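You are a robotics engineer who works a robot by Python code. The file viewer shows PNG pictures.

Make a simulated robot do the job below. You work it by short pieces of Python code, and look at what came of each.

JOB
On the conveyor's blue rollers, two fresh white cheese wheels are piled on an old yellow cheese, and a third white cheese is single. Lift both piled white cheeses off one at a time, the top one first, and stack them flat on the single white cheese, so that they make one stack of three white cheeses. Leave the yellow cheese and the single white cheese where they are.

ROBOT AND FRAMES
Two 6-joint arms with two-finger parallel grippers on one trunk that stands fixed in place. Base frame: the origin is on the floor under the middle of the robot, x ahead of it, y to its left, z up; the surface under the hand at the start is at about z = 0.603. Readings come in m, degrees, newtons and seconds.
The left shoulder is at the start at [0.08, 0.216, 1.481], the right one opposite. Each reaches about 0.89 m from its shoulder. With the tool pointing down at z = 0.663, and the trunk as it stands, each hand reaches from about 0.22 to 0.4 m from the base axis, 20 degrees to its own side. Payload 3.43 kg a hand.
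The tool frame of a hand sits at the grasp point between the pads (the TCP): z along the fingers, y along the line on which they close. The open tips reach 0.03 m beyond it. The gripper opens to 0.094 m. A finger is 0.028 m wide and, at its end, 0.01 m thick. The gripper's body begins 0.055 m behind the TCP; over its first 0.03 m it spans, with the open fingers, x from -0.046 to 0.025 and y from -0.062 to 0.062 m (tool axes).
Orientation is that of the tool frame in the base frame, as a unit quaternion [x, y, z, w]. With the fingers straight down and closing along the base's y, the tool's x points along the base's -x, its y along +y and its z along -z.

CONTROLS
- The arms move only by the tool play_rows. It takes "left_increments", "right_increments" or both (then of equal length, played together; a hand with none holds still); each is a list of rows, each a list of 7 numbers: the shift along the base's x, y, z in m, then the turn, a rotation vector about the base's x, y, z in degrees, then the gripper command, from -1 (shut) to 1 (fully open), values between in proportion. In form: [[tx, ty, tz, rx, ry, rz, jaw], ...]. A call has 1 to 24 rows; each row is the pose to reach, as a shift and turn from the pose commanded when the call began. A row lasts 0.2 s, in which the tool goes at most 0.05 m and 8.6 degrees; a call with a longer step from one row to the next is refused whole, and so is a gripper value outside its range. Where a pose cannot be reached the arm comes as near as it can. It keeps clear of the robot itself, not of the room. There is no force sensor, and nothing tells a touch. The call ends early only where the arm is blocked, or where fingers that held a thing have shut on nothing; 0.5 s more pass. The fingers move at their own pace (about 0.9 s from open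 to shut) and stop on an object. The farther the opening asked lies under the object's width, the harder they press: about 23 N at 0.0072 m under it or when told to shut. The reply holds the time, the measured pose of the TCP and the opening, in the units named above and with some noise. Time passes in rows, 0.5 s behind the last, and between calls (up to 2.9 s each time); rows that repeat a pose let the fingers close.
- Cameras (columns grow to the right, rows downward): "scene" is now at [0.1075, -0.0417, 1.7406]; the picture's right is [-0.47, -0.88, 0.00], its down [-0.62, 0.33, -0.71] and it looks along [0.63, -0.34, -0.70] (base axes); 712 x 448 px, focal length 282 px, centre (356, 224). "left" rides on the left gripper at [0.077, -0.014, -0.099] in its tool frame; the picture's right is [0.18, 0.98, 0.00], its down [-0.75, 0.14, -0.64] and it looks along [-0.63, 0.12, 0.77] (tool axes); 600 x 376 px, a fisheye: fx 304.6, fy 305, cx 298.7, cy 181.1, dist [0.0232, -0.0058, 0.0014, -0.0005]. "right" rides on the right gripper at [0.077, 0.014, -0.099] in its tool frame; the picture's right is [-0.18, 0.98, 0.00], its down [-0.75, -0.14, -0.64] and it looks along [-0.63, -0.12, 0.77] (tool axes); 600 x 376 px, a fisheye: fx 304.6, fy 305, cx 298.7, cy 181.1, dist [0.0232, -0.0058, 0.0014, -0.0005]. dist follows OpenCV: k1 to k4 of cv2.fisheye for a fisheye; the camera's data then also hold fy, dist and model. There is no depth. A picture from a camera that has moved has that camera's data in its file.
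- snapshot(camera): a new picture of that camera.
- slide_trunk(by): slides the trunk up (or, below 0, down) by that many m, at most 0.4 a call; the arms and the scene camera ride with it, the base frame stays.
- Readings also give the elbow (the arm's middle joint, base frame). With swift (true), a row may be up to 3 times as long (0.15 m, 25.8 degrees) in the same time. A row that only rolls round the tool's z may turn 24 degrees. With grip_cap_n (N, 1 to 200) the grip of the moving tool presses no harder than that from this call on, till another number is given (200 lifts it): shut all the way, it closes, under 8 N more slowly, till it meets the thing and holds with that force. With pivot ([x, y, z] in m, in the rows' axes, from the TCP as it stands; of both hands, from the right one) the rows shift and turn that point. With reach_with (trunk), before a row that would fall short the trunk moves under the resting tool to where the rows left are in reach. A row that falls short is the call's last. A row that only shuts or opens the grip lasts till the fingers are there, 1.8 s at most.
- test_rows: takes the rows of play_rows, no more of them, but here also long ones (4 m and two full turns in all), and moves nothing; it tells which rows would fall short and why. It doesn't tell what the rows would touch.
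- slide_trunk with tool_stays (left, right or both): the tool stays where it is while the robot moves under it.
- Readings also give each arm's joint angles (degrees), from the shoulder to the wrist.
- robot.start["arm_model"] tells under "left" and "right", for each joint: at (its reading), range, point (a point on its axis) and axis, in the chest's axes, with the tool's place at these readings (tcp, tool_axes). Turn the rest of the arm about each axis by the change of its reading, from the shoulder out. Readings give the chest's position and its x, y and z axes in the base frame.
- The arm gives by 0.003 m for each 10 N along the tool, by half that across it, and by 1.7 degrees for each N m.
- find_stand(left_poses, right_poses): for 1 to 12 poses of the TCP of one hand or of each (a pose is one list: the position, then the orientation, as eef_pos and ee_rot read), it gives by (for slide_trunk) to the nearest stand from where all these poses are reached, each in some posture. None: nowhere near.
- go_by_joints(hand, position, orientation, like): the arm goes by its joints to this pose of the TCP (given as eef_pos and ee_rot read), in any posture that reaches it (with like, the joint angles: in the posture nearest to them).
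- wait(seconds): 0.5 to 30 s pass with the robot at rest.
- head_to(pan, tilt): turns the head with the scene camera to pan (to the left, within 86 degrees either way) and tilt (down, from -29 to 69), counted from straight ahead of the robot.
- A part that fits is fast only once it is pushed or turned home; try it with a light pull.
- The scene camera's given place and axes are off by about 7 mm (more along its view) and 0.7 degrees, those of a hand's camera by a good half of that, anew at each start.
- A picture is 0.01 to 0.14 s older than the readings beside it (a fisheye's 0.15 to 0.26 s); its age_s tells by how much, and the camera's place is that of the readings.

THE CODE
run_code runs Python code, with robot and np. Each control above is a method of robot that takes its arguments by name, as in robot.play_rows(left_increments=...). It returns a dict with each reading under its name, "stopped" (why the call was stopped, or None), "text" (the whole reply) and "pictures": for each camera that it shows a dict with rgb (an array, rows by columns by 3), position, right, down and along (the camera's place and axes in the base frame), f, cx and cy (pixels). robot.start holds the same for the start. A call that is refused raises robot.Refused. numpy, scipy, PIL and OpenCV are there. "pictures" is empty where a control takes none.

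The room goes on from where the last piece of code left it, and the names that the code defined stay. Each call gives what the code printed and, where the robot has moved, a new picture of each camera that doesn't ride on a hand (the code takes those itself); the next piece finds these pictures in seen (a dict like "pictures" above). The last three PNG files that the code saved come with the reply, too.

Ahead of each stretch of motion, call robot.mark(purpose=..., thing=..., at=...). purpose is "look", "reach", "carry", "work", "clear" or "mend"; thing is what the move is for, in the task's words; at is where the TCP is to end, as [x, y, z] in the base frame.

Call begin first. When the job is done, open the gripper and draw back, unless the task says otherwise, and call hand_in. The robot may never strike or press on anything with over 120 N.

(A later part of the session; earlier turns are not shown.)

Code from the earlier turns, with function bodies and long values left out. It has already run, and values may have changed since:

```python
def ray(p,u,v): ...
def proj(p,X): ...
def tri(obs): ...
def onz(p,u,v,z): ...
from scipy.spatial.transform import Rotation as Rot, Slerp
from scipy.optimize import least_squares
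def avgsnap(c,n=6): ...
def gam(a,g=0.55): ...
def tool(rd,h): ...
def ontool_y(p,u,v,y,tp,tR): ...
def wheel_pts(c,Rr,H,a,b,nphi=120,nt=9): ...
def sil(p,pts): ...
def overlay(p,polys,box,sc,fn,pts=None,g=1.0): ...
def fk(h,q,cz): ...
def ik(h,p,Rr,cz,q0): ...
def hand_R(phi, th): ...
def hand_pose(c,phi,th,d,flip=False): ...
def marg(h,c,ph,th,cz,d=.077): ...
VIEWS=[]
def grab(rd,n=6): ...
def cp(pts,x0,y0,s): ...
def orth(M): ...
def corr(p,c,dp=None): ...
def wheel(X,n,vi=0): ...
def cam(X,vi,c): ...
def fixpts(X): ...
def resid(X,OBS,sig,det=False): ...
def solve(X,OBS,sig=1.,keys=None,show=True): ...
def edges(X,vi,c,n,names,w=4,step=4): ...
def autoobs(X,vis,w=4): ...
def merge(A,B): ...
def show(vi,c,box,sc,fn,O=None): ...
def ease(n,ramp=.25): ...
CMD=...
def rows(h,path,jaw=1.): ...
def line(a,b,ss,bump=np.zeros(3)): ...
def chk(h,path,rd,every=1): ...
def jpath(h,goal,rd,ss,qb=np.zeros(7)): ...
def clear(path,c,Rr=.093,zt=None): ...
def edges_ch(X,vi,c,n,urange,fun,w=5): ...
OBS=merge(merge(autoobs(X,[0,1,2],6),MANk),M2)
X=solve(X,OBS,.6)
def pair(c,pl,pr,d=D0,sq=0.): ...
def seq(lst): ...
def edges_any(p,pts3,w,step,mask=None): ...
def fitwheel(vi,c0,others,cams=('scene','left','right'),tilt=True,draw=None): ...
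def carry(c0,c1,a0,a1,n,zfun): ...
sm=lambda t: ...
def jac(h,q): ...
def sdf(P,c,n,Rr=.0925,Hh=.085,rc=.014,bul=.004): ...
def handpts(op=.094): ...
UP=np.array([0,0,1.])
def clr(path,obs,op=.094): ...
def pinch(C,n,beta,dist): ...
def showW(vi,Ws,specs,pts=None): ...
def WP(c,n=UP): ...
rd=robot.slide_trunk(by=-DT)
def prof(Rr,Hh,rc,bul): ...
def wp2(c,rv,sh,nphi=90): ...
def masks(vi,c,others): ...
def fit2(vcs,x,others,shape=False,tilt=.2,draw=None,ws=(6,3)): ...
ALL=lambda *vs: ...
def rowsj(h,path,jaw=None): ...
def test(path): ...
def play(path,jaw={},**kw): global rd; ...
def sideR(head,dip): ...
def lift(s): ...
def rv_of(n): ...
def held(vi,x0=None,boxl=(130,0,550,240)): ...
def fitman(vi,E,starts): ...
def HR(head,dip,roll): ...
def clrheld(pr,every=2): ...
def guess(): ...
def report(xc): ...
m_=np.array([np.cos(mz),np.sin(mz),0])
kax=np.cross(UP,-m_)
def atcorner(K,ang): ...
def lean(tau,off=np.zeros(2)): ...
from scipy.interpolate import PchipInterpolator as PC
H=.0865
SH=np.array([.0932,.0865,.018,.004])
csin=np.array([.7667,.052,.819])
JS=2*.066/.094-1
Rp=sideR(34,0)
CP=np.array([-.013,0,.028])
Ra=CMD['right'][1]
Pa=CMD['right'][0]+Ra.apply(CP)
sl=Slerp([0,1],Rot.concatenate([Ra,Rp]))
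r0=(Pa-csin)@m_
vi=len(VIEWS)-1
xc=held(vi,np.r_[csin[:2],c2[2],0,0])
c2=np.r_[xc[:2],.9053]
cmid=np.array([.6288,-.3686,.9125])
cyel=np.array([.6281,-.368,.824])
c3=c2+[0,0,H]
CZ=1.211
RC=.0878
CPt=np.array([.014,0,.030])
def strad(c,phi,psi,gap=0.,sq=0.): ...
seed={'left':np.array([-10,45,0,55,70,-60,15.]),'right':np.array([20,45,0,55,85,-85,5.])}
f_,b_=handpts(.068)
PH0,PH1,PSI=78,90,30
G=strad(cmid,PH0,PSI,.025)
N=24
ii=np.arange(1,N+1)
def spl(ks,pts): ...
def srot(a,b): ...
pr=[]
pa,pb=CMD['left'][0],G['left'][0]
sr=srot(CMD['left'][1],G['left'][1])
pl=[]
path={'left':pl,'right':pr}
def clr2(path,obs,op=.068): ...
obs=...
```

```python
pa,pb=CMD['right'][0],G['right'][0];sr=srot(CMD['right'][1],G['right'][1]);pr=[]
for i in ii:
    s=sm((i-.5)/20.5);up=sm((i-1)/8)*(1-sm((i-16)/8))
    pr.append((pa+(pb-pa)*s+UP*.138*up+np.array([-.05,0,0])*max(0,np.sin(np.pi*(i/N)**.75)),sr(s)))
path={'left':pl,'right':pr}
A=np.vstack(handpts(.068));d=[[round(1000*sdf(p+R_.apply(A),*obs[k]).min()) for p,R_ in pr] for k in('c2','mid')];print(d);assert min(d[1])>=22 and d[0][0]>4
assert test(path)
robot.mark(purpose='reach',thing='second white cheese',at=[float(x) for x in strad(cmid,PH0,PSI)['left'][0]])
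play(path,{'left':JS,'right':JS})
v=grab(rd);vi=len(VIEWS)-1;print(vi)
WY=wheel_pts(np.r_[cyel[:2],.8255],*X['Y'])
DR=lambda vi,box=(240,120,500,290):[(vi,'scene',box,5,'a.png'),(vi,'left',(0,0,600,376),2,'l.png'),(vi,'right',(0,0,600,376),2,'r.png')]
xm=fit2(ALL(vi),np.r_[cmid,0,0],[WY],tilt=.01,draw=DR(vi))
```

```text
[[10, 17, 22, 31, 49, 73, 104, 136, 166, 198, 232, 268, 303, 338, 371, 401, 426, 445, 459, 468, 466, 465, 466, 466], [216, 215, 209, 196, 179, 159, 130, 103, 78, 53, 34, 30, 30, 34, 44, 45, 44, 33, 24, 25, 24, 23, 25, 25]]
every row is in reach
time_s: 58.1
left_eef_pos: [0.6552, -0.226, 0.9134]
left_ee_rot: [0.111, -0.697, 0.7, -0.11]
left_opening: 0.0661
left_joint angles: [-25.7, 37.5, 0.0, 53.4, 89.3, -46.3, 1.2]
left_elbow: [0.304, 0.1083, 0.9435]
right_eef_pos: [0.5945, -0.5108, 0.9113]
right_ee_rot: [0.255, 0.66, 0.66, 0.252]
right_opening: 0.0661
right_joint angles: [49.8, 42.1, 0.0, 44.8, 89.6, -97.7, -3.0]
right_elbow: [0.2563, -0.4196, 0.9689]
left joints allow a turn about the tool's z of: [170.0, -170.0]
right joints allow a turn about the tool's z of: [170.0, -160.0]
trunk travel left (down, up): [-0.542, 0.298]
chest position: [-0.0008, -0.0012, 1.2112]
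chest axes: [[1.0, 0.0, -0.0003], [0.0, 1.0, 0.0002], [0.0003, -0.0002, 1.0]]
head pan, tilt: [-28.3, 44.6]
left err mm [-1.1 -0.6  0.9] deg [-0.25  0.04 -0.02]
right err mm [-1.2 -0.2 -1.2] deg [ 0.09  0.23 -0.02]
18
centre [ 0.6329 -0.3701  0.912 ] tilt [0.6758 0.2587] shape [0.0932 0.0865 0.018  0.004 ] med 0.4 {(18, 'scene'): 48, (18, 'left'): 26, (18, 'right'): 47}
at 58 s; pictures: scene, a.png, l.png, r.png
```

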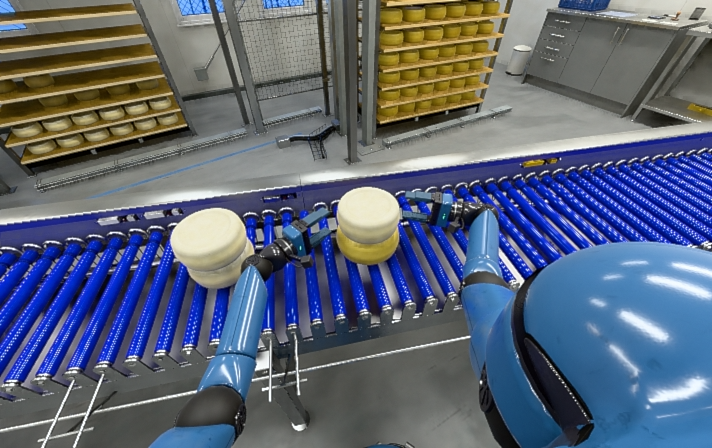

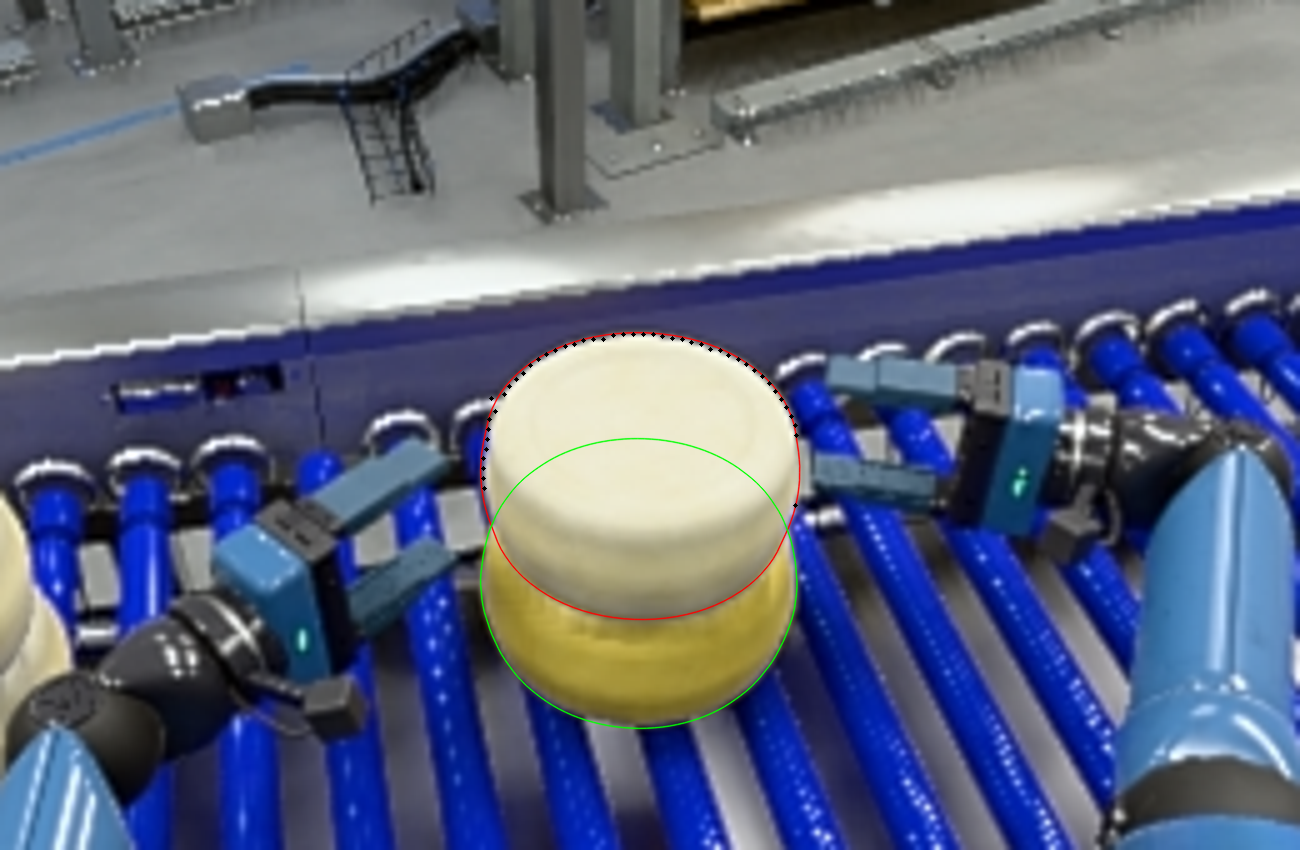

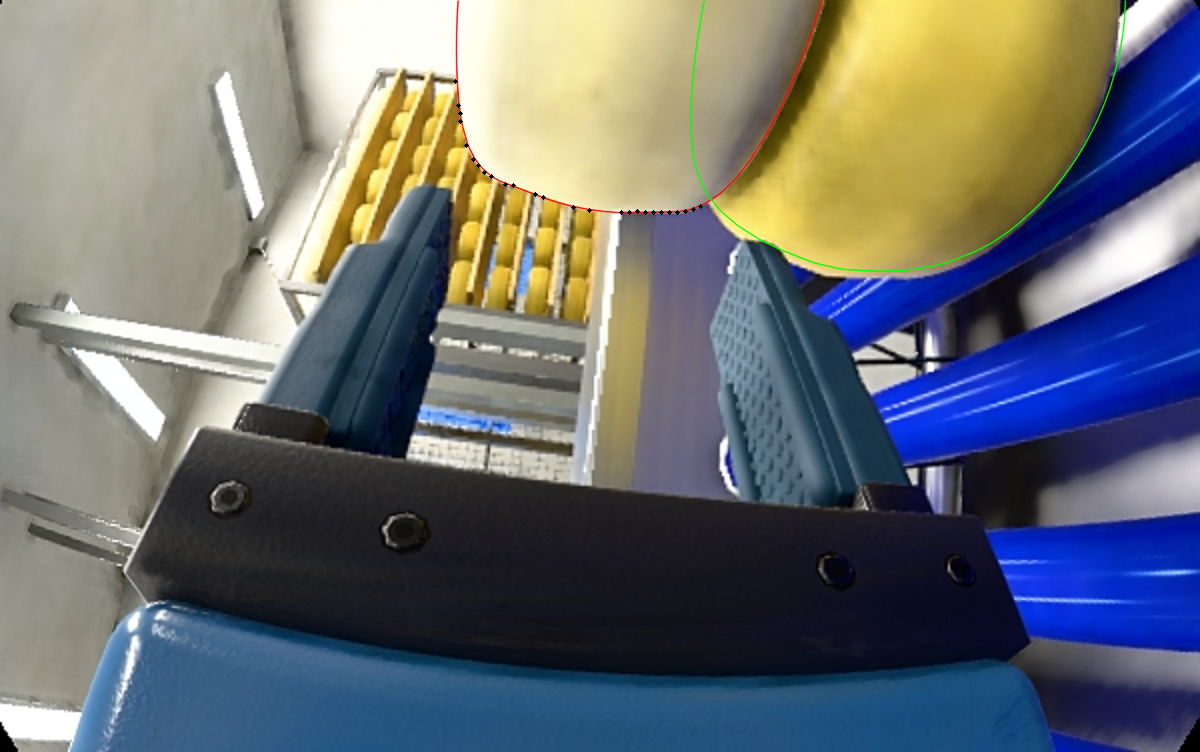

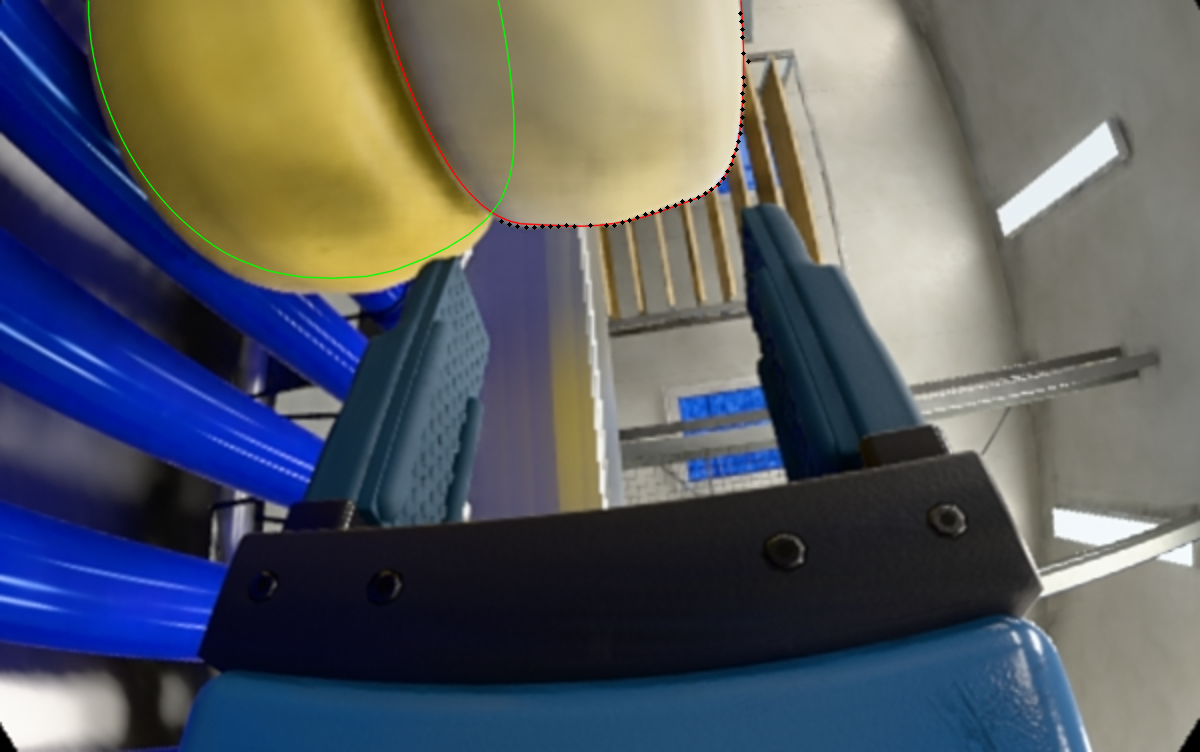

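```python
cmid=np.array([.630,-.369,.9125]);SQ=.0135;T0=2.0
def strad(c,phi,psi,gap=0.,sq=0.):
    out={};e=np.array([np.cos(np.radians(phi)),np.sin(np.radians(phi)),0]);fw=np.array([e[1],-e[0],0])
    for h,sg in(('left',1),('right',-1)):
        R_=sideR(phi-180+psi,0)*Rot.from_euler('z',180,degrees=True) if sg>0 else sideR(phi-psi,0)
        R_=Rot.from_rotvec(np.cross(-sg*e,UP)*np.radians(T0*sq/SQ))*R_
        out[h]=(np.array(c)+sg*e*(RC+gap-sq)+fw*sq*.15-R_.apply(CPt),R_)
    return out
print([strad(cmid,PH0,PSI,0,SQ)[h][1].apply([0,0,1]) for h in CMD])
path=seq([strad(cmid,PH0,PSI,g) for g in(.021,.014,.007,.002)]+[strad(cmid,PH0,PSI,0,s_) for s_ in(.002,.006,.010,.0125,SQ)])
assert test(path);play(path)
v=grab(rd);vi=len(VIEWS)-1;print(vi)
xm=fit2(ALL(vi),np.r_[cmid,0,0],[WY],tilt=.05,draw=DR(vi))
```

```text
[array([ 0.3091, -0.9505,  0.0302]), array([0.669 , 0.7426, 0.0302])]
every row is in reach
time_s: 60.5
left_eef_pos: [0.6541, -0.2569, 0.9105]
left_ee_rot: [0.119, -0.689, 0.707, -0.11]
left_opening: 0.0684
left_joint angles: [-28.5, 40.6, 0.0, 46.3, 95.4, -43.0, -5.0]
left_elbow: [0.3112, 0.0881, 0.9591]
right_eef_pos: [0.6036, -0.4845, 0.9099]
right_ee_rot: [0.259, 0.647, 0.671, 0.254]
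right_opening: 0.0683
right_joint angles: [47.5, 37.7, 0.0, 51.5, 91.5, -94.9, 0.4]
right_elbow: [0.2513, -0.4059, 0.9467]
left joints allow a turn about the tool's z of: [160.0, -180.0]
right joints allow a turn about the tool's z of: [170.0, -170.0]
trunk travel left (down, up): [-0.542, 0.298]
chest position: [0.0002, -0.0008, 1.2098]
chest axes: [[1.0, -0.0001, -0.0007], [0.0001, 1.0, 0.0007], [0.0007, -0.0007, 1.0]]
head pan, tilt: [-28.3, 44.6]
left err mm [ 2.6  7.  -0.8] deg [0.4  0.09 0.63]
right err mm [ -3.3 -10.8  -1.4] deg [ 0.01  0.11 -0.53]
19
centre [ 0.6323 -0.3693  0.9118] tilt [0.6222 1.5663] shape [0.0932 0.0865 0.018  0.004 ] med 0.36 {(19, 'scene'): 35, (19, 'left'): 30, (19, 'right'): 36}
at 61 s; pictures: scene, a.png, l.png, r.png
```

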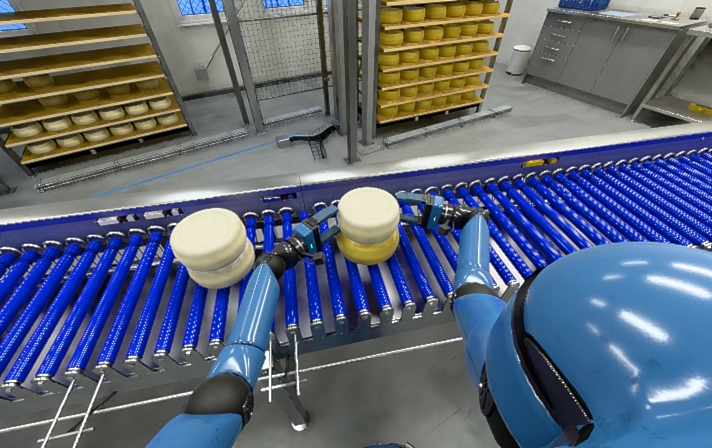

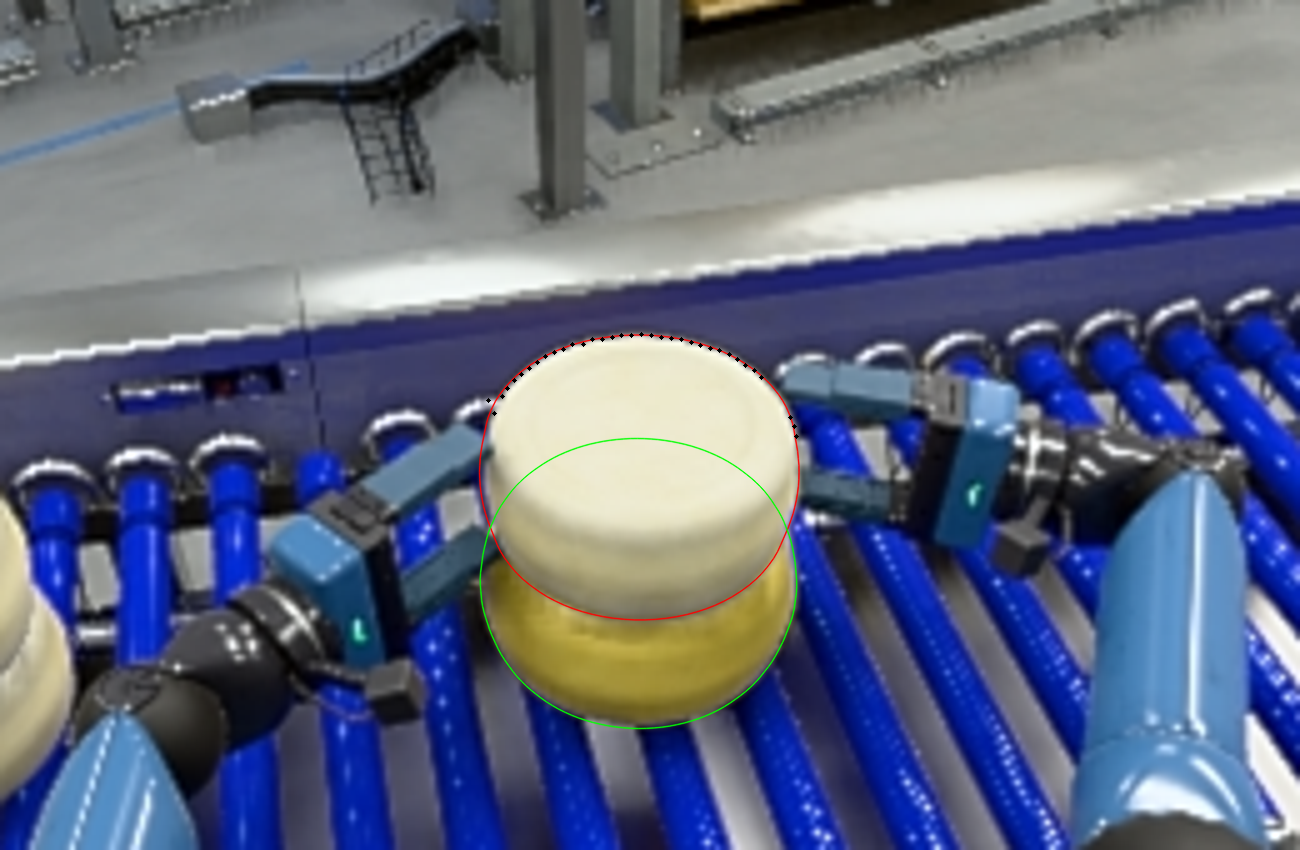

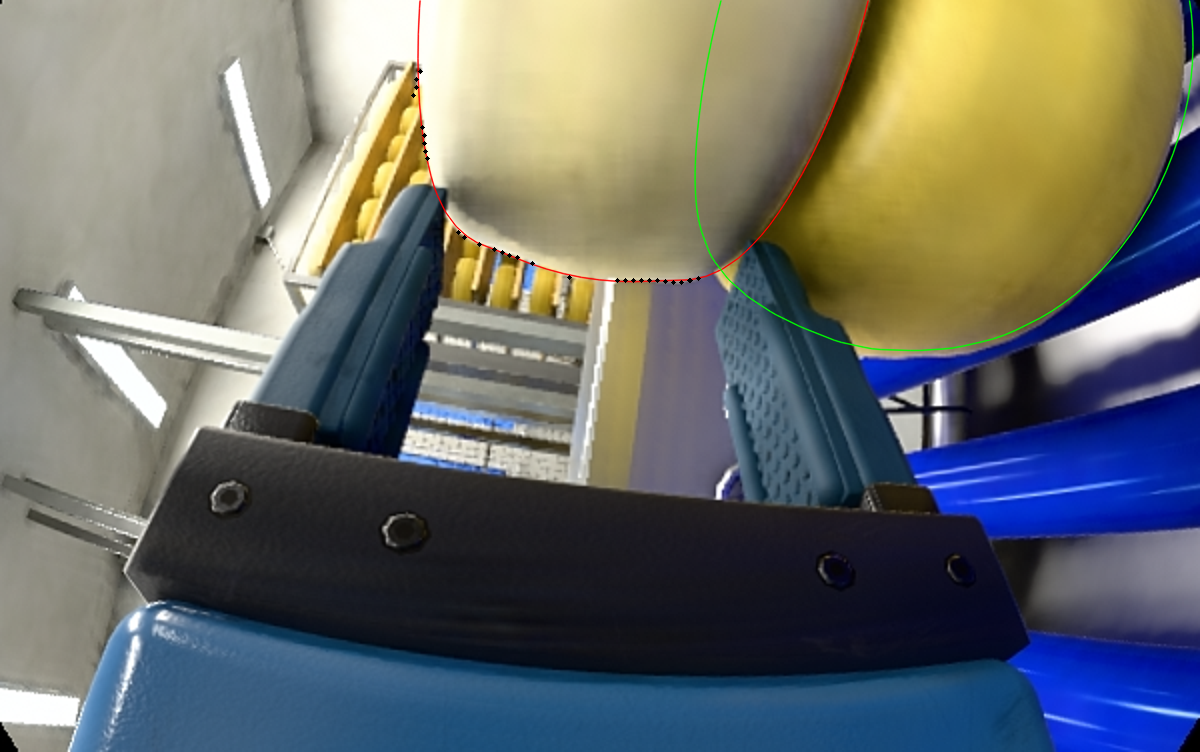

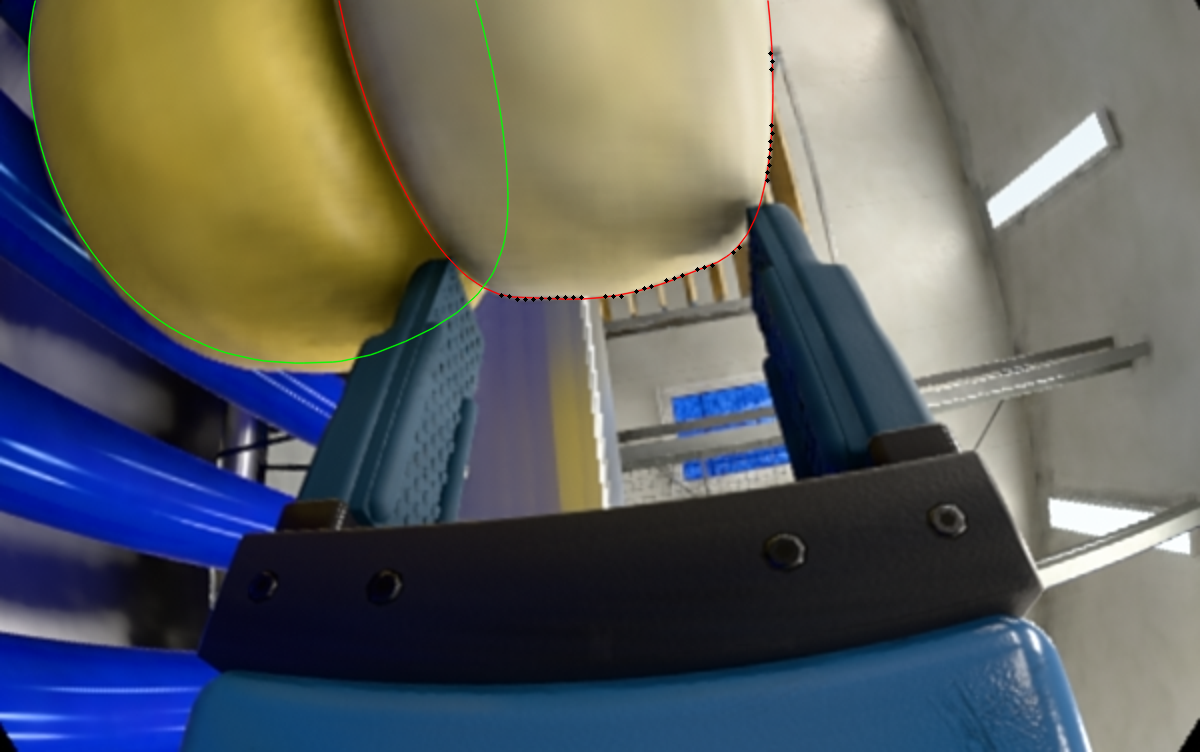

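```python
SQ=.0165
path=seq([strad(cmid+[0,0,z],PH0,PSI,0,s_) for z,s_ in zip((0,.001,.004,.010,.018,.026,.032,.034),[.0155]+[SQ]*7)])
assert test(path)
robot.mark(purpose='carry',thing='second white cheese',at=[float(x) for x in strad(c3,PH1,PSI)['left'][0]])
play(path)
v=grab(rd);vi=len(VIEWS)-1;print(vi)
xm=fit2(ALL(vi),np.r_[cmid+[.005,0,.025],0,0],[WY],tilt=.1,draw=DR(vi),ws=(10,5,3))
def intool(x,vi):
    for h in CMD:
        tp,tR=tool(VIEWS[vi]['rd'],h);print(h,'in tool',tR.inv().apply(x[:3]-tp),tR.inv().apply(Rot.from_rotvec([*x[3:5],0]).apply(UP)))
intool(xm,vi)
```

```text
every row is in reach
time_s: 62.7
left_eef_pos: [0.6542, -0.2589, 0.9385]
left_ee_rot: [0.113, -0.697, 0.699, -0.114]
left_opening: 0.065
left_joint angles: [-28.9, 40.2, 0.0, 52.9, 86.9, -42.7, 4.4]
left_elbow: [0.3089, 0.0891, 0.9596]
right_eef_pos: [0.6036, -0.4775, 0.9418]
right_ee_rot: [0.258, 0.656, 0.662, 0.255]
right_opening: 0.0797
right_joint angles: [47.0, 36.5, 0.0, 59.8, 90.9, -94.4, 6.8]
right_elbow: [0.247, -0.3946, 0.9412]
left joints allow a turn about the tool's z of: [170.0, -160.0]
right joints allow a turn about the tool's z of: [160.0, -170.0]
trunk travel left (down, up): [-0.542, 0.298]
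chest position: [0.0003, -0.0005, 1.2112]
chest axes: [[1.0, 0.0, -0.0003], [0.0, 1.0, 0.0002], [0.0003, -0.0002, 1.0]]
head pan, tilt: [-28.3, 44.6]
stopped in row 8 (right hand): the held thing left the tool; the commanded pose is now the measured one
STOPPED stopped in row 8 (right hand): the held thing left the tool; the commanded pose is now the measured one
left err mm [ 2.7  5.  27.2] deg [ 1.81 -0.51  0.47]
right err mm [-3.3 -3.8 30.5] deg [-1.41  0.48 -0.53]
20
centre [ 0.6409 -0.37    0.938 ] tilt [-2.36   -3.1359] shape [0.0932 0.0865 0.018  0.004 ] med 0.87 {(20, 'scene'): 0, (20, 'left'): 10, (20, 'right'): 22}
left in tool [0.0479 0.0007 0.1012] [ 0.0379 -0.9979 -0.0534]
right in tool [ 0.0452 -0.0048  0.1044] [ 0.0751  0.9972 -0.0003]
at 63 s; pictures: scene, a.png, l.png, r.png
```

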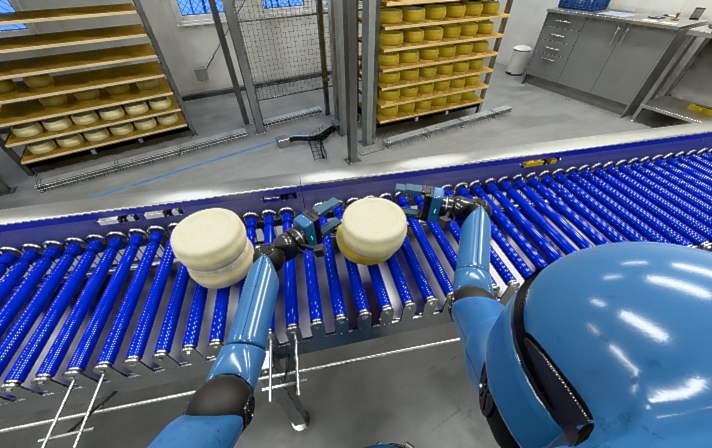

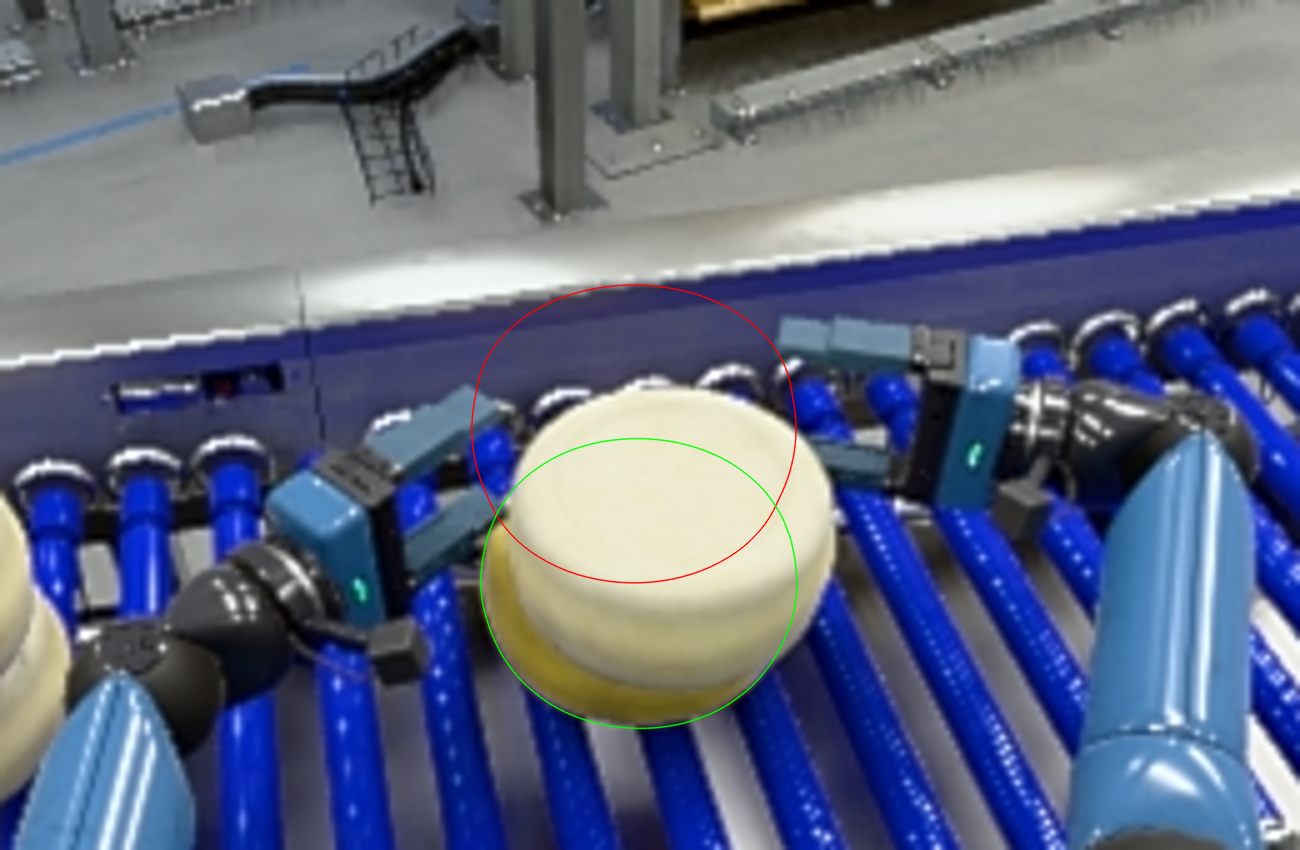

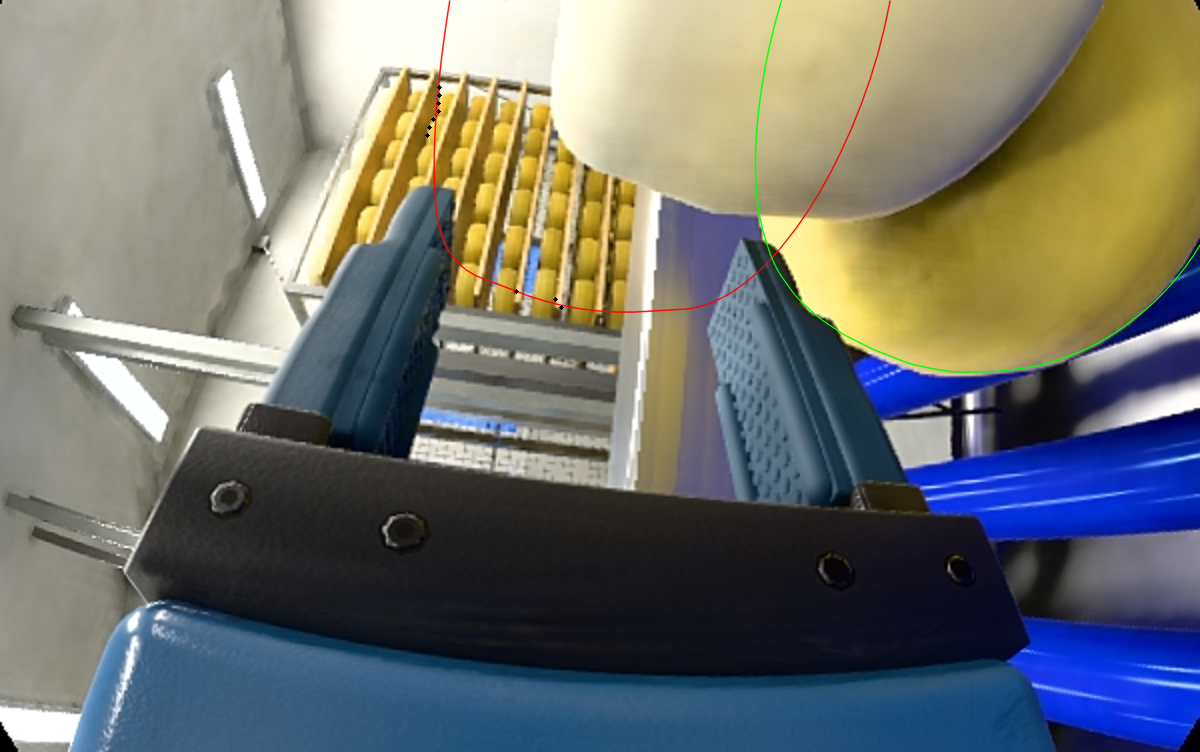

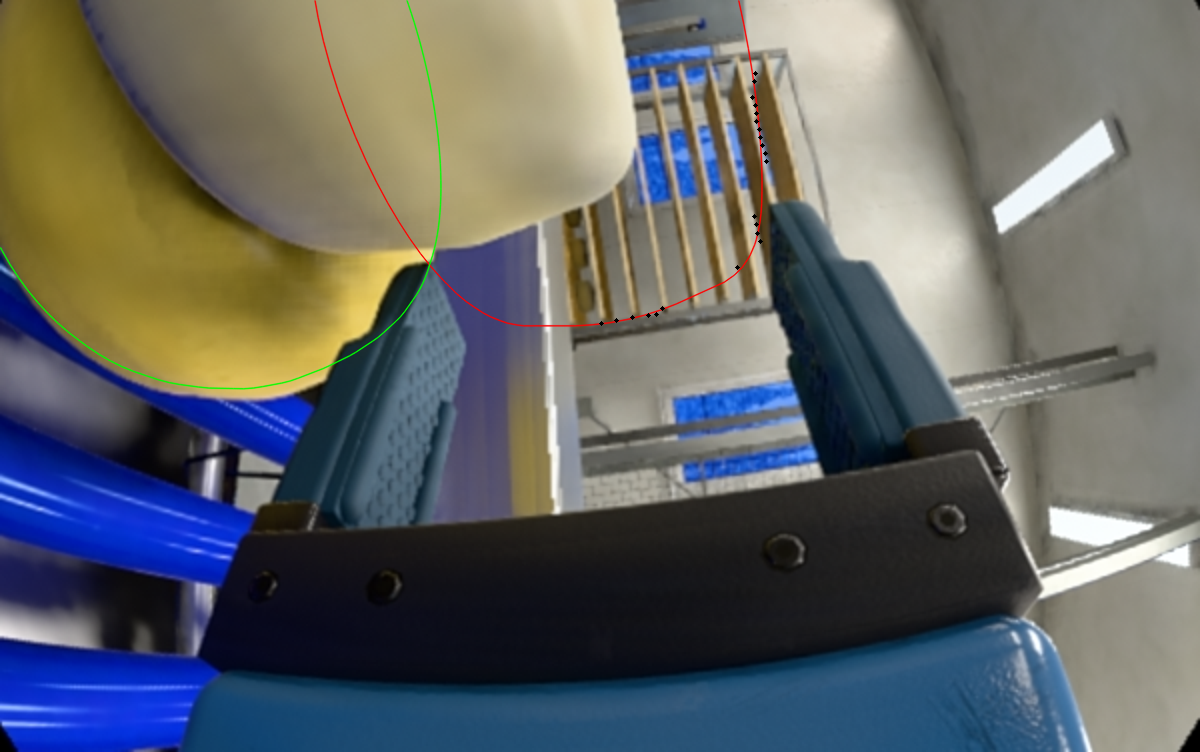

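```python
for h in CMD: CMD[h]=tool(rd,h)
E={'scene':cp([(507,510),(540,435),(600,397),(680,386),(770,410),(825,470),(836,530),(800,630),(680,689),(570,660),(520,590)],240,120,5),
'left':cp([(560,10),(552,90),(570,150),(650,190),(740,213),(830,219),(930,195),(1020,125),(1095,15)],0,0,2),
'right':cp([(85,10),(140,120),(230,208),(340,250),(440,249),(540,222),(610,192),(636,140),(620,30)],0,0,2)}
x0=fitman(20,E,[[.585,-.385,.912,0,0]])
# yellow: outline points in the close views
EY={(20,'left'):cp([(830,325),(900,365),(980,376),(1080,355),(1160,295)],0,0,2),(20,'right'):cp([(20,290),(100,365),(240,399),(320,375)],0,0,2),
(18,'left'):cp([(712,205),(735,232),(815,272),(890,277),(980,250),(1060,175),(1108,80),(1120,10)],0,0,2),(18,'right'):cp([(492,218),(470,248),(400,283),(330,294),(240,275),(150,205),(100,105),(88,10)],0,0,2),
(19,'left'):cp([(720,275),(870,355),(930,356),(1040,315),(1130,215),(1178,90),(1184,15)],0,0,2),(19,'right'):cp([(480,300),(330,371),(250,365),(150,315),(70,210),(32,90),(35,10)],0,0,2)}
for k in [(0,'scene'),(1,'scene'),(2,'left'),(2,'right'),(0,'right'),(1,'right')]: EY[k]=OBS[k+('yel',)]
def fy(x):
    P_=wp2(x[:3],[0,0],x[3:]);r=[]
    for (vi,c),e in EY.items():
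        eq=sil(cam(X,vi,c),P_)[1];r.append((e@eq[:,:2].T+eq[:,2]).max(1)/max(1,np.sqrt(len(e)/10)))
    return np.concatenate(r)
s=least_squares(fy,[.628,-.368,.825,.0986,.091,.022,.005],x_scale=.003,loss='soft_l1');xy=s.x;print(xy,'top',xy[2]+xy[4]/2,'flat r',xy[3]-xy[5]-xy[6],np.median(abs(s.fun)))
WY=wp2(xy[:3],[0,0],xy[3:])
d=x0[:2]-xy[:2];print('overhang',np.linalg.norm(d),np.degrees(np.arctan2(d[1],d[0])))
showW(20,[wp2(x0[:3],x0[3:5],SH),WY],[('scene',(240,120,500,290),5,'a.png'),('left',(0,0,600,376),2,'l.png'),('right',(0,0,600,376),2,'r.png')])
```

```text
3.5 [ 0.5818 -0.3592  0.9118] [0.2561 0.4853]
[ 0.6296 -0.369   0.8259  0.1003  0.1007  0.0341  0.0034] top 0.8762785440860934 flat r 0.06282080924169213 0.3055127477246035
overhang 0.04879741940676535 168.40572569468975
at 63 s; pictures: a.png, l.png, r.png
```

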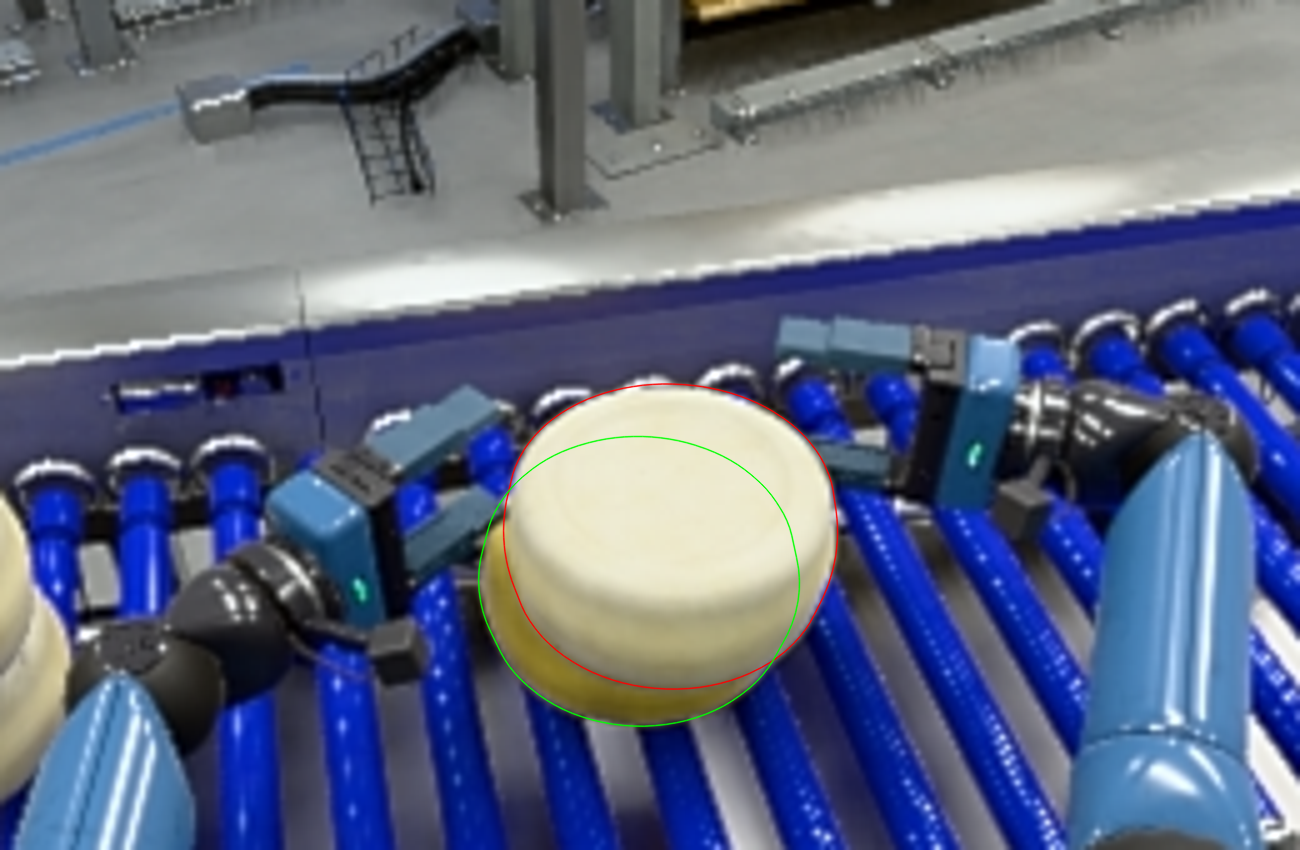

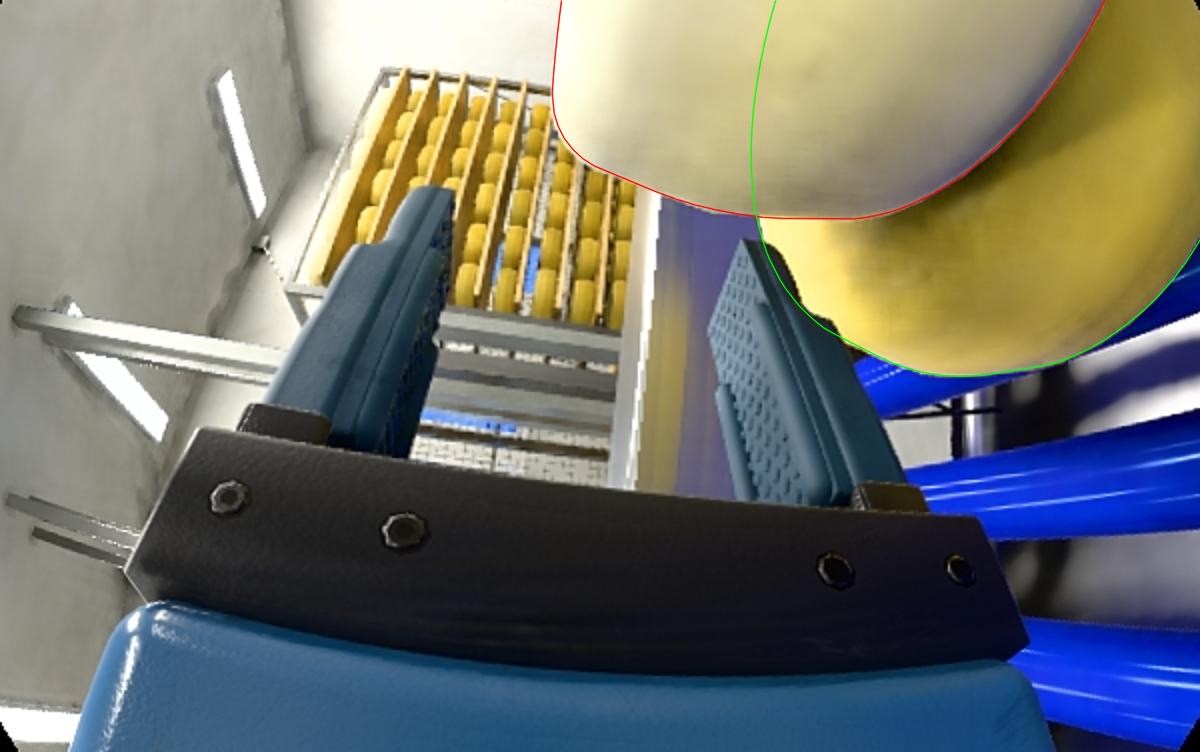

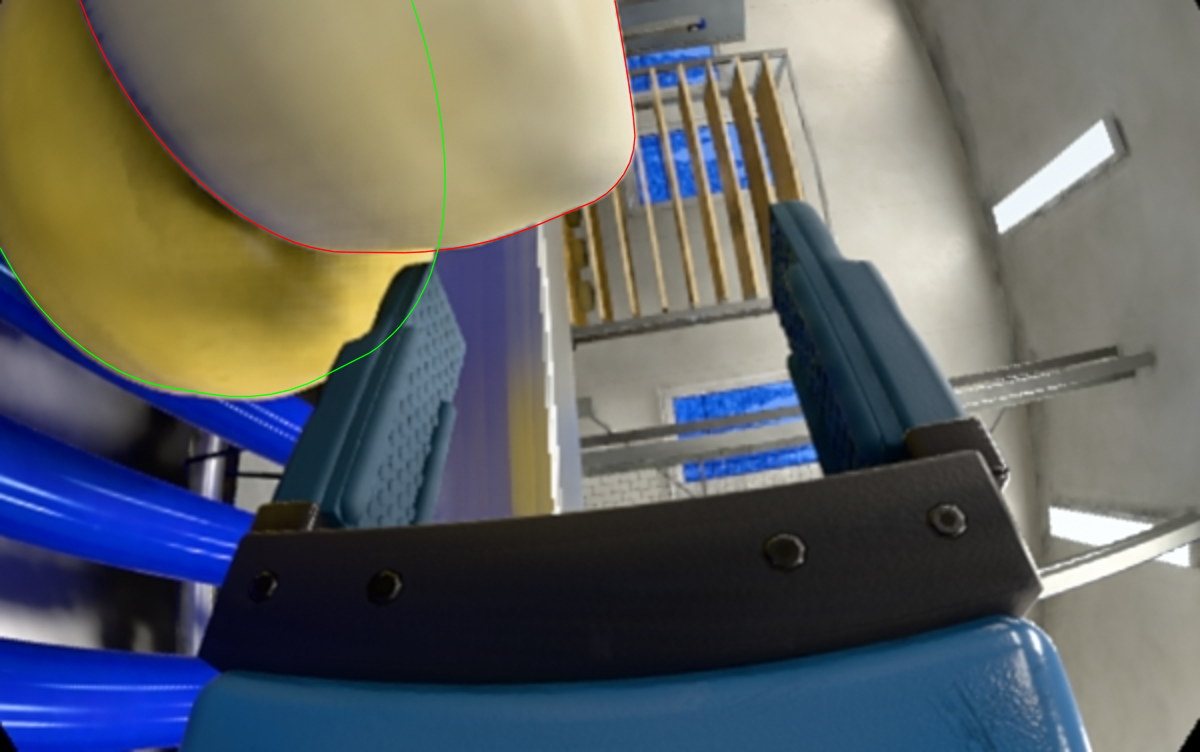

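```python
cm=np.array([.5818,-.3592,.912]);cyel=np.array([.6292,-.3688,.8225]);HD=20
obs={'c2':(c2,UP,.0932,H,.018),'mid':(cm,UP,.0932,H,.018),'yel':(cyel,UP,.0995,.092,.026)}
def hv(a): return np.array([np.cos(np.radians(a)),np.sin(np.radians(a)),0])
N=18;ii=np.arange(1,N+1)
pa,Ra=CMD['right'];Rb=sideR(HD,0);ta=pa+Ra.apply([0,0,.03])-cm;a0=np.degrees(np.arctan2(ta[1],ta[0]));r0=np.hypot(*ta[:2]);sr=srot(Ra,Rb);pr=[]
for i in ii:
    s=sm((i-1)/(N-1));r_=r0+(.112-r0)*s+.022*max(0,np.sin(np.pi*(i/N)**.6));R_=sr(s)
    pr.append((cm+hv(a0+(HD-180-a0)*s)*r_+UP*ta[2]*(1-s)-R_.apply([0,0,.03]),R_))
PARK=(np.array([.68,.25,1.01]),hand_R(118,0)[0])
pa=CMD['left'][0];sr=srot(CMD['left'][1],PARK[1]);pl=[]
for i in ii:
    s=sm(i/N);pl.append((pa+(PARK[0]-pa)*s+np.array([-.085,0,.02])*np.sin(np.pi*(i/N))**2,sr(sm((i-3)/(N-3)))))
path={'left':pl,'right':pr};clr2(path,obs,.094)
for h in path: chk(h,path[h],rd,2)
test(path)
test({'right':pr+[(cm-hv(HD)*d,Rb) for d in(.08,.118)]})
```

```text
0 {'c2': (70, 437), 'mid': (7, 12), 'yel': (17, 20)} hands 171
1 {'c2': (72, 442), 'mid': (12, 17), 'yel': (25, 22)} hands 188
2 {'c2': (76, 448), 'mid': (23, 21), 'yel': (41, 25)} hands 213
3 {'c2': (82, 454), 'mid': (43, 23), 'yel': (65, 27)} hands 243
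4 {'c2': (86, 462), 'mid': (70, 26), 'yel': (97, 30)} hands 277
5 {'c2': (88, 468), 'mid': (103, 27), 'yel': (133, 34)} hands 314
6 {'c2': (88, 474), 'mid': (141, 29), 'yel': (173, 39)} hands 352
7 {'c2': (85, 479), 'mid': (182, 30), 'yel': (214, 44)} hands 388
8 {'c2': (85, 481), 'mid': (223, 31), 'yel': (254, 49)} hands 421
9 {'c2': (90, 480), 'mid': (263, 31), 'yel': (294, 54)} hands 452
10 {'c2': (87, 477), 'mid': (303, 32), 'yel': (332, 58)} hands 482
11 {'c2': (83, 472), 'mid': (341, 32), 'yel': (368, 62)} hands 511
12 {'c2': (83, 466), 'mid': (377, 33), 'yel': (401, 64)} hands 537
13 {'c2': (90, 459), 'mid': (409, 33), 'yel': (431, 64)} hands 561
14 {'c2': (100, 452), 'mid': (435, 33), 'yel': (456, 64)} hands 581
15 {'c2': (108, 445), 'mid': (456, 32), 'yel': (476, 63)} hands 596
16 {'c2': (113, 440), 'mid': (469, 30), 'yel': (489, 61)} hands 605
17 {'c2': (115, 438), 'mid': (474, 28), 'yel': (493, 59)} hands 607
left 0 [ 0.652 -0.254  0.94 ] [-29.  39.  55.  86. -43.   6.] e0 step 0.005 0.0 elb [0.31 0.09 0.95] wr [ 0.59 -0.06  0.94]
left 2 [ 0.635 -0.221  0.949] [-26.  33.  68.  80. -46.  14.] e0 step 0.023 0.0 elb [0.28 0.12 0.93] wr [ 0.57 -0.03  0.95]
left 4 [ 0.609 -0.163  0.964] [-22.  25.  84.  75. -52.  28.] e0 step 0.035 3.2 elb [0.25 0.15 0.9 ] wr [0.54 0.03 0.96]
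left 6 [ 0.588 -0.088  0.98 ] [-14.  18.  97.  76. -59.  44.] e0 step 0.041 6.5 elb [0.22 0.18 0.88] wr [0.52 0.1  0.98]
left 8 [ 0.582 -0.004  0.994] [ -4.  15. 103.  79. -66.  62.] e0 step 0.043 8.4 elb [0.21 0.21 0.87] wr [0.51 0.19 0.99]
left 10 [0.596 0.079 1.004] [  7.  17. 102.  83. -74.  79.] e0 step 0.042 9.0 elb [0.22 0.23 0.87] wr [0.51 0.27 1.  ]
left 12 [0.625 0.154 1.008] [ 15.  22.  95.  86. -80.  94.] e0 step 0.039 8.4 elb [0.25 0.26 0.89] wr [0.54 0.34 1.  ]
left 14 [0.657 0.212 1.01 ] [ 20.  29.  85.  88. -83. 105.] e0 step 0.031 6.5 elb [0.28 0.29 0.91] wr [0.56 0.39 1.01]
left 16 [0.677 0.245 1.01 ] [ 23.  34.  77.  88. -85. 110.] e0 step 0.015 3.2 elb [0.3  0.31 0.93] wr [0.58 0.43 1.01]
left 17 [0.68 0.25 1.01] [ 23.  35.  76.  88. -85. 110.] e0 step 0.005 1.2 elb [0.3  0.31 0.93] wr [0.58 0.43 1.01]
right 0 [ 0.608 -0.488  0.942] [ 47.  39.  56.  91. -95.   5.] e0 step 0.012 0.0 elb [ 0.25 -0.4   0.95] wr [ 0.47 -0.64  0.94]
right 2 [ 0.604 -0.498  0.941] [ 49.  39.  55.  91. -95.   5.] e0 step 0.007 0.8 elb [ 0.25 -0.41  0.95] wr [ 0.46 -0.65  0.94]
right 4 [ 0.583 -0.506  0.938] [ 51.  35.  62.  91. -94.   7.] e0 step 0.013 1.6 elb [ 0.23 -0.4   0.94] wr [ 0.44 -0.65  0.94]
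right 6 [ 0.552 -0.507  0.933] [ 53.  29.  72.  91. -93.  11.] e0 step 0.017 2.1 elb [ 0.2  -0.38  0.91] wr [ 0.39 -0.64  0.93]
right 8 [ 0.516 -0.497  0.928] [ 56.  21.  83.  90. -91.  14.] e0 step 0.019 2.4 elb [ 0.17 -0.35  0.89] wr [ 0.35 -0.61  0.93]
right 10 [ 0.483 -0.476  0.923] [ 58.  12.  95.  90. -88.  17.] e0 step 0.019 2.4 elb [ 0.14 -0.31  0.87] wr [ 0.31 -0.58  0.92]
right 12 [ 0.461 -0.45   0.918] [ 59.   4. 104.  88. -85.  19.] e0 step 0.017 2.1 elb [ 0.11 -0.27  0.85] wr [ 0.28 -0.54  0.92]
right 14 [ 0.449 -0.426  0.914] [ 58.  -2. 110.  87. -81.  19.] e0 step 0.012 1.6 elb [ 0.09 -0.24  0.85] wr [ 0.26 -0.5   0.91]
right 16 [ 0.447 -0.41   0.912] [ 57.  -5. 113.  86. -78.  19.] e0 step 0.006 0.8 elb [ 0.08 -0.22  0.85] wr [ 0.25 -0.48  0.91]
right 17 [ 0.448 -0.408  0.912] [ 56.  -5. 114.  86. -77.  19.] e0 step 0.003 0.3 elb [ 0.08 -0.22  0.85] wr [ 0.26 -0.48  0.91]
every row is in reach
every row is in reach
at 63 s; pictures: scene
```

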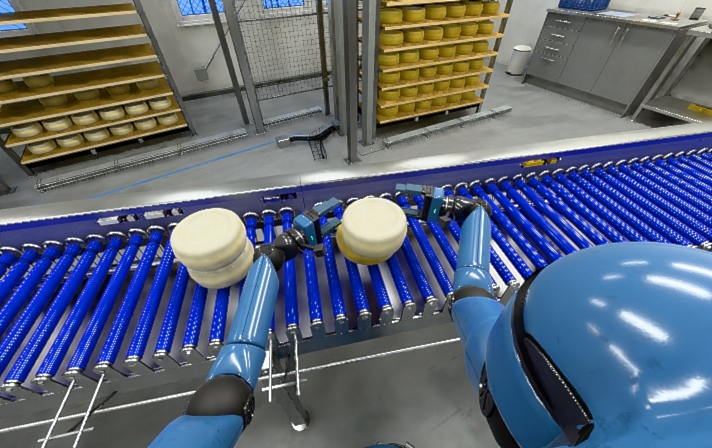

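```python
pl=[]
for i in ii:
    s=sm(i/N);pl.append((pa+(PARK[0]-pa)*s+np.array([-.085,0,.02])*np.sin(np.pi*(i/N)**1.1)**2,sr(sm((i-1.5)/(N-1.5)))))
path={'left':pl,'right':pr};assert test(path)
robot.mark(purpose='mend',thing='second white cheese',at=[float(x) for x in cm-hv(HD)*.082])
play(path,{'left':[2*.065/.094-1]*3+[1]*(N-3),'right':[2*.0797/.094-1]*3+[1]*(N-3)})
v=grab(rd);vi=len(VIEWS)-1;print(vi)
WY=wp2(cyel,[0,0],[.0995,.092,.026,.004])
DR=lambda vi,box=(280,150,520,330):[(vi,'scene',box,5,'a.png'),(vi,'left',(200,0,600,250),3,'l.png'),(vi,'right',(0,0,600,376),2,'r.png')]
xm=fit2([(vi,'scene'),(vi,'right')],np.r_[cm,0,0],[WY],tilt=.02,draw=DR(vi));intool(xm,vi)
```

```text
every row is in reach
time_s: 66.9
left_eef_pos: [0.6807, 0.2487, 1.0107]
left_ee_rot: [0.609, -0.361, 0.605, 0.365]
left_opening: 0.0937
left_joint angles: [23.1, 34.7, 0.0, 76.1, 88.1, -85.2, 111.4]
left_elbow: [0.2998, 0.3114, 0.9355]
right_eef_pos: [0.4494, -0.4071, 0.913]
right_ee_rot: [0.404, 0.579, 0.582, 0.404]
right_opening: 0.0936
right_joint angles: [56.1, -5.2, 0.0, 113.7, 85.8, -77.1, 19.1]
right_elbow: [0.0808, -0.22, 0.8471]
left joints allow a turn about the tool's z of: [280.0, -60.0]
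right joints allow a turn about the tool's z of: [150.0, -190.0]
trunk travel left (down, up): [-0.542, 0.298]
chest position: [0.0002, -0.0003, 1.2111]
chest axes: [[1.0, 0.0, -0.0002], [0.0, 1.0, 0.0], [0.0002, 0.0, 1.0]]
head pan, tilt: [-28.3, 44.6]
left err mm [ 0.7 -1.3  0.7] deg [-0.11  0.44  0.24]
right err mm [1.  0.7 1. ] deg [ 0.2  -0.14  0.33]
21
centre [ 0.5808 -0.3578  0.9114] tilt [-0.0204 -0.6122] shape [0.0932 0.0865 0.018  0.004 ] med 0.27 {(21, 'scene'): 47, (21, 'right'): 49}
left in tool [-0.1013  0.3742  0.4873] [ 0.9998  0.017  -0.0073]
right in tool [ 0.0006 -0.0021  0.1403] [ 0.0065  1.     -0.0064]
at 67 s; pictures: scene, a.png, l.png, r.png
```

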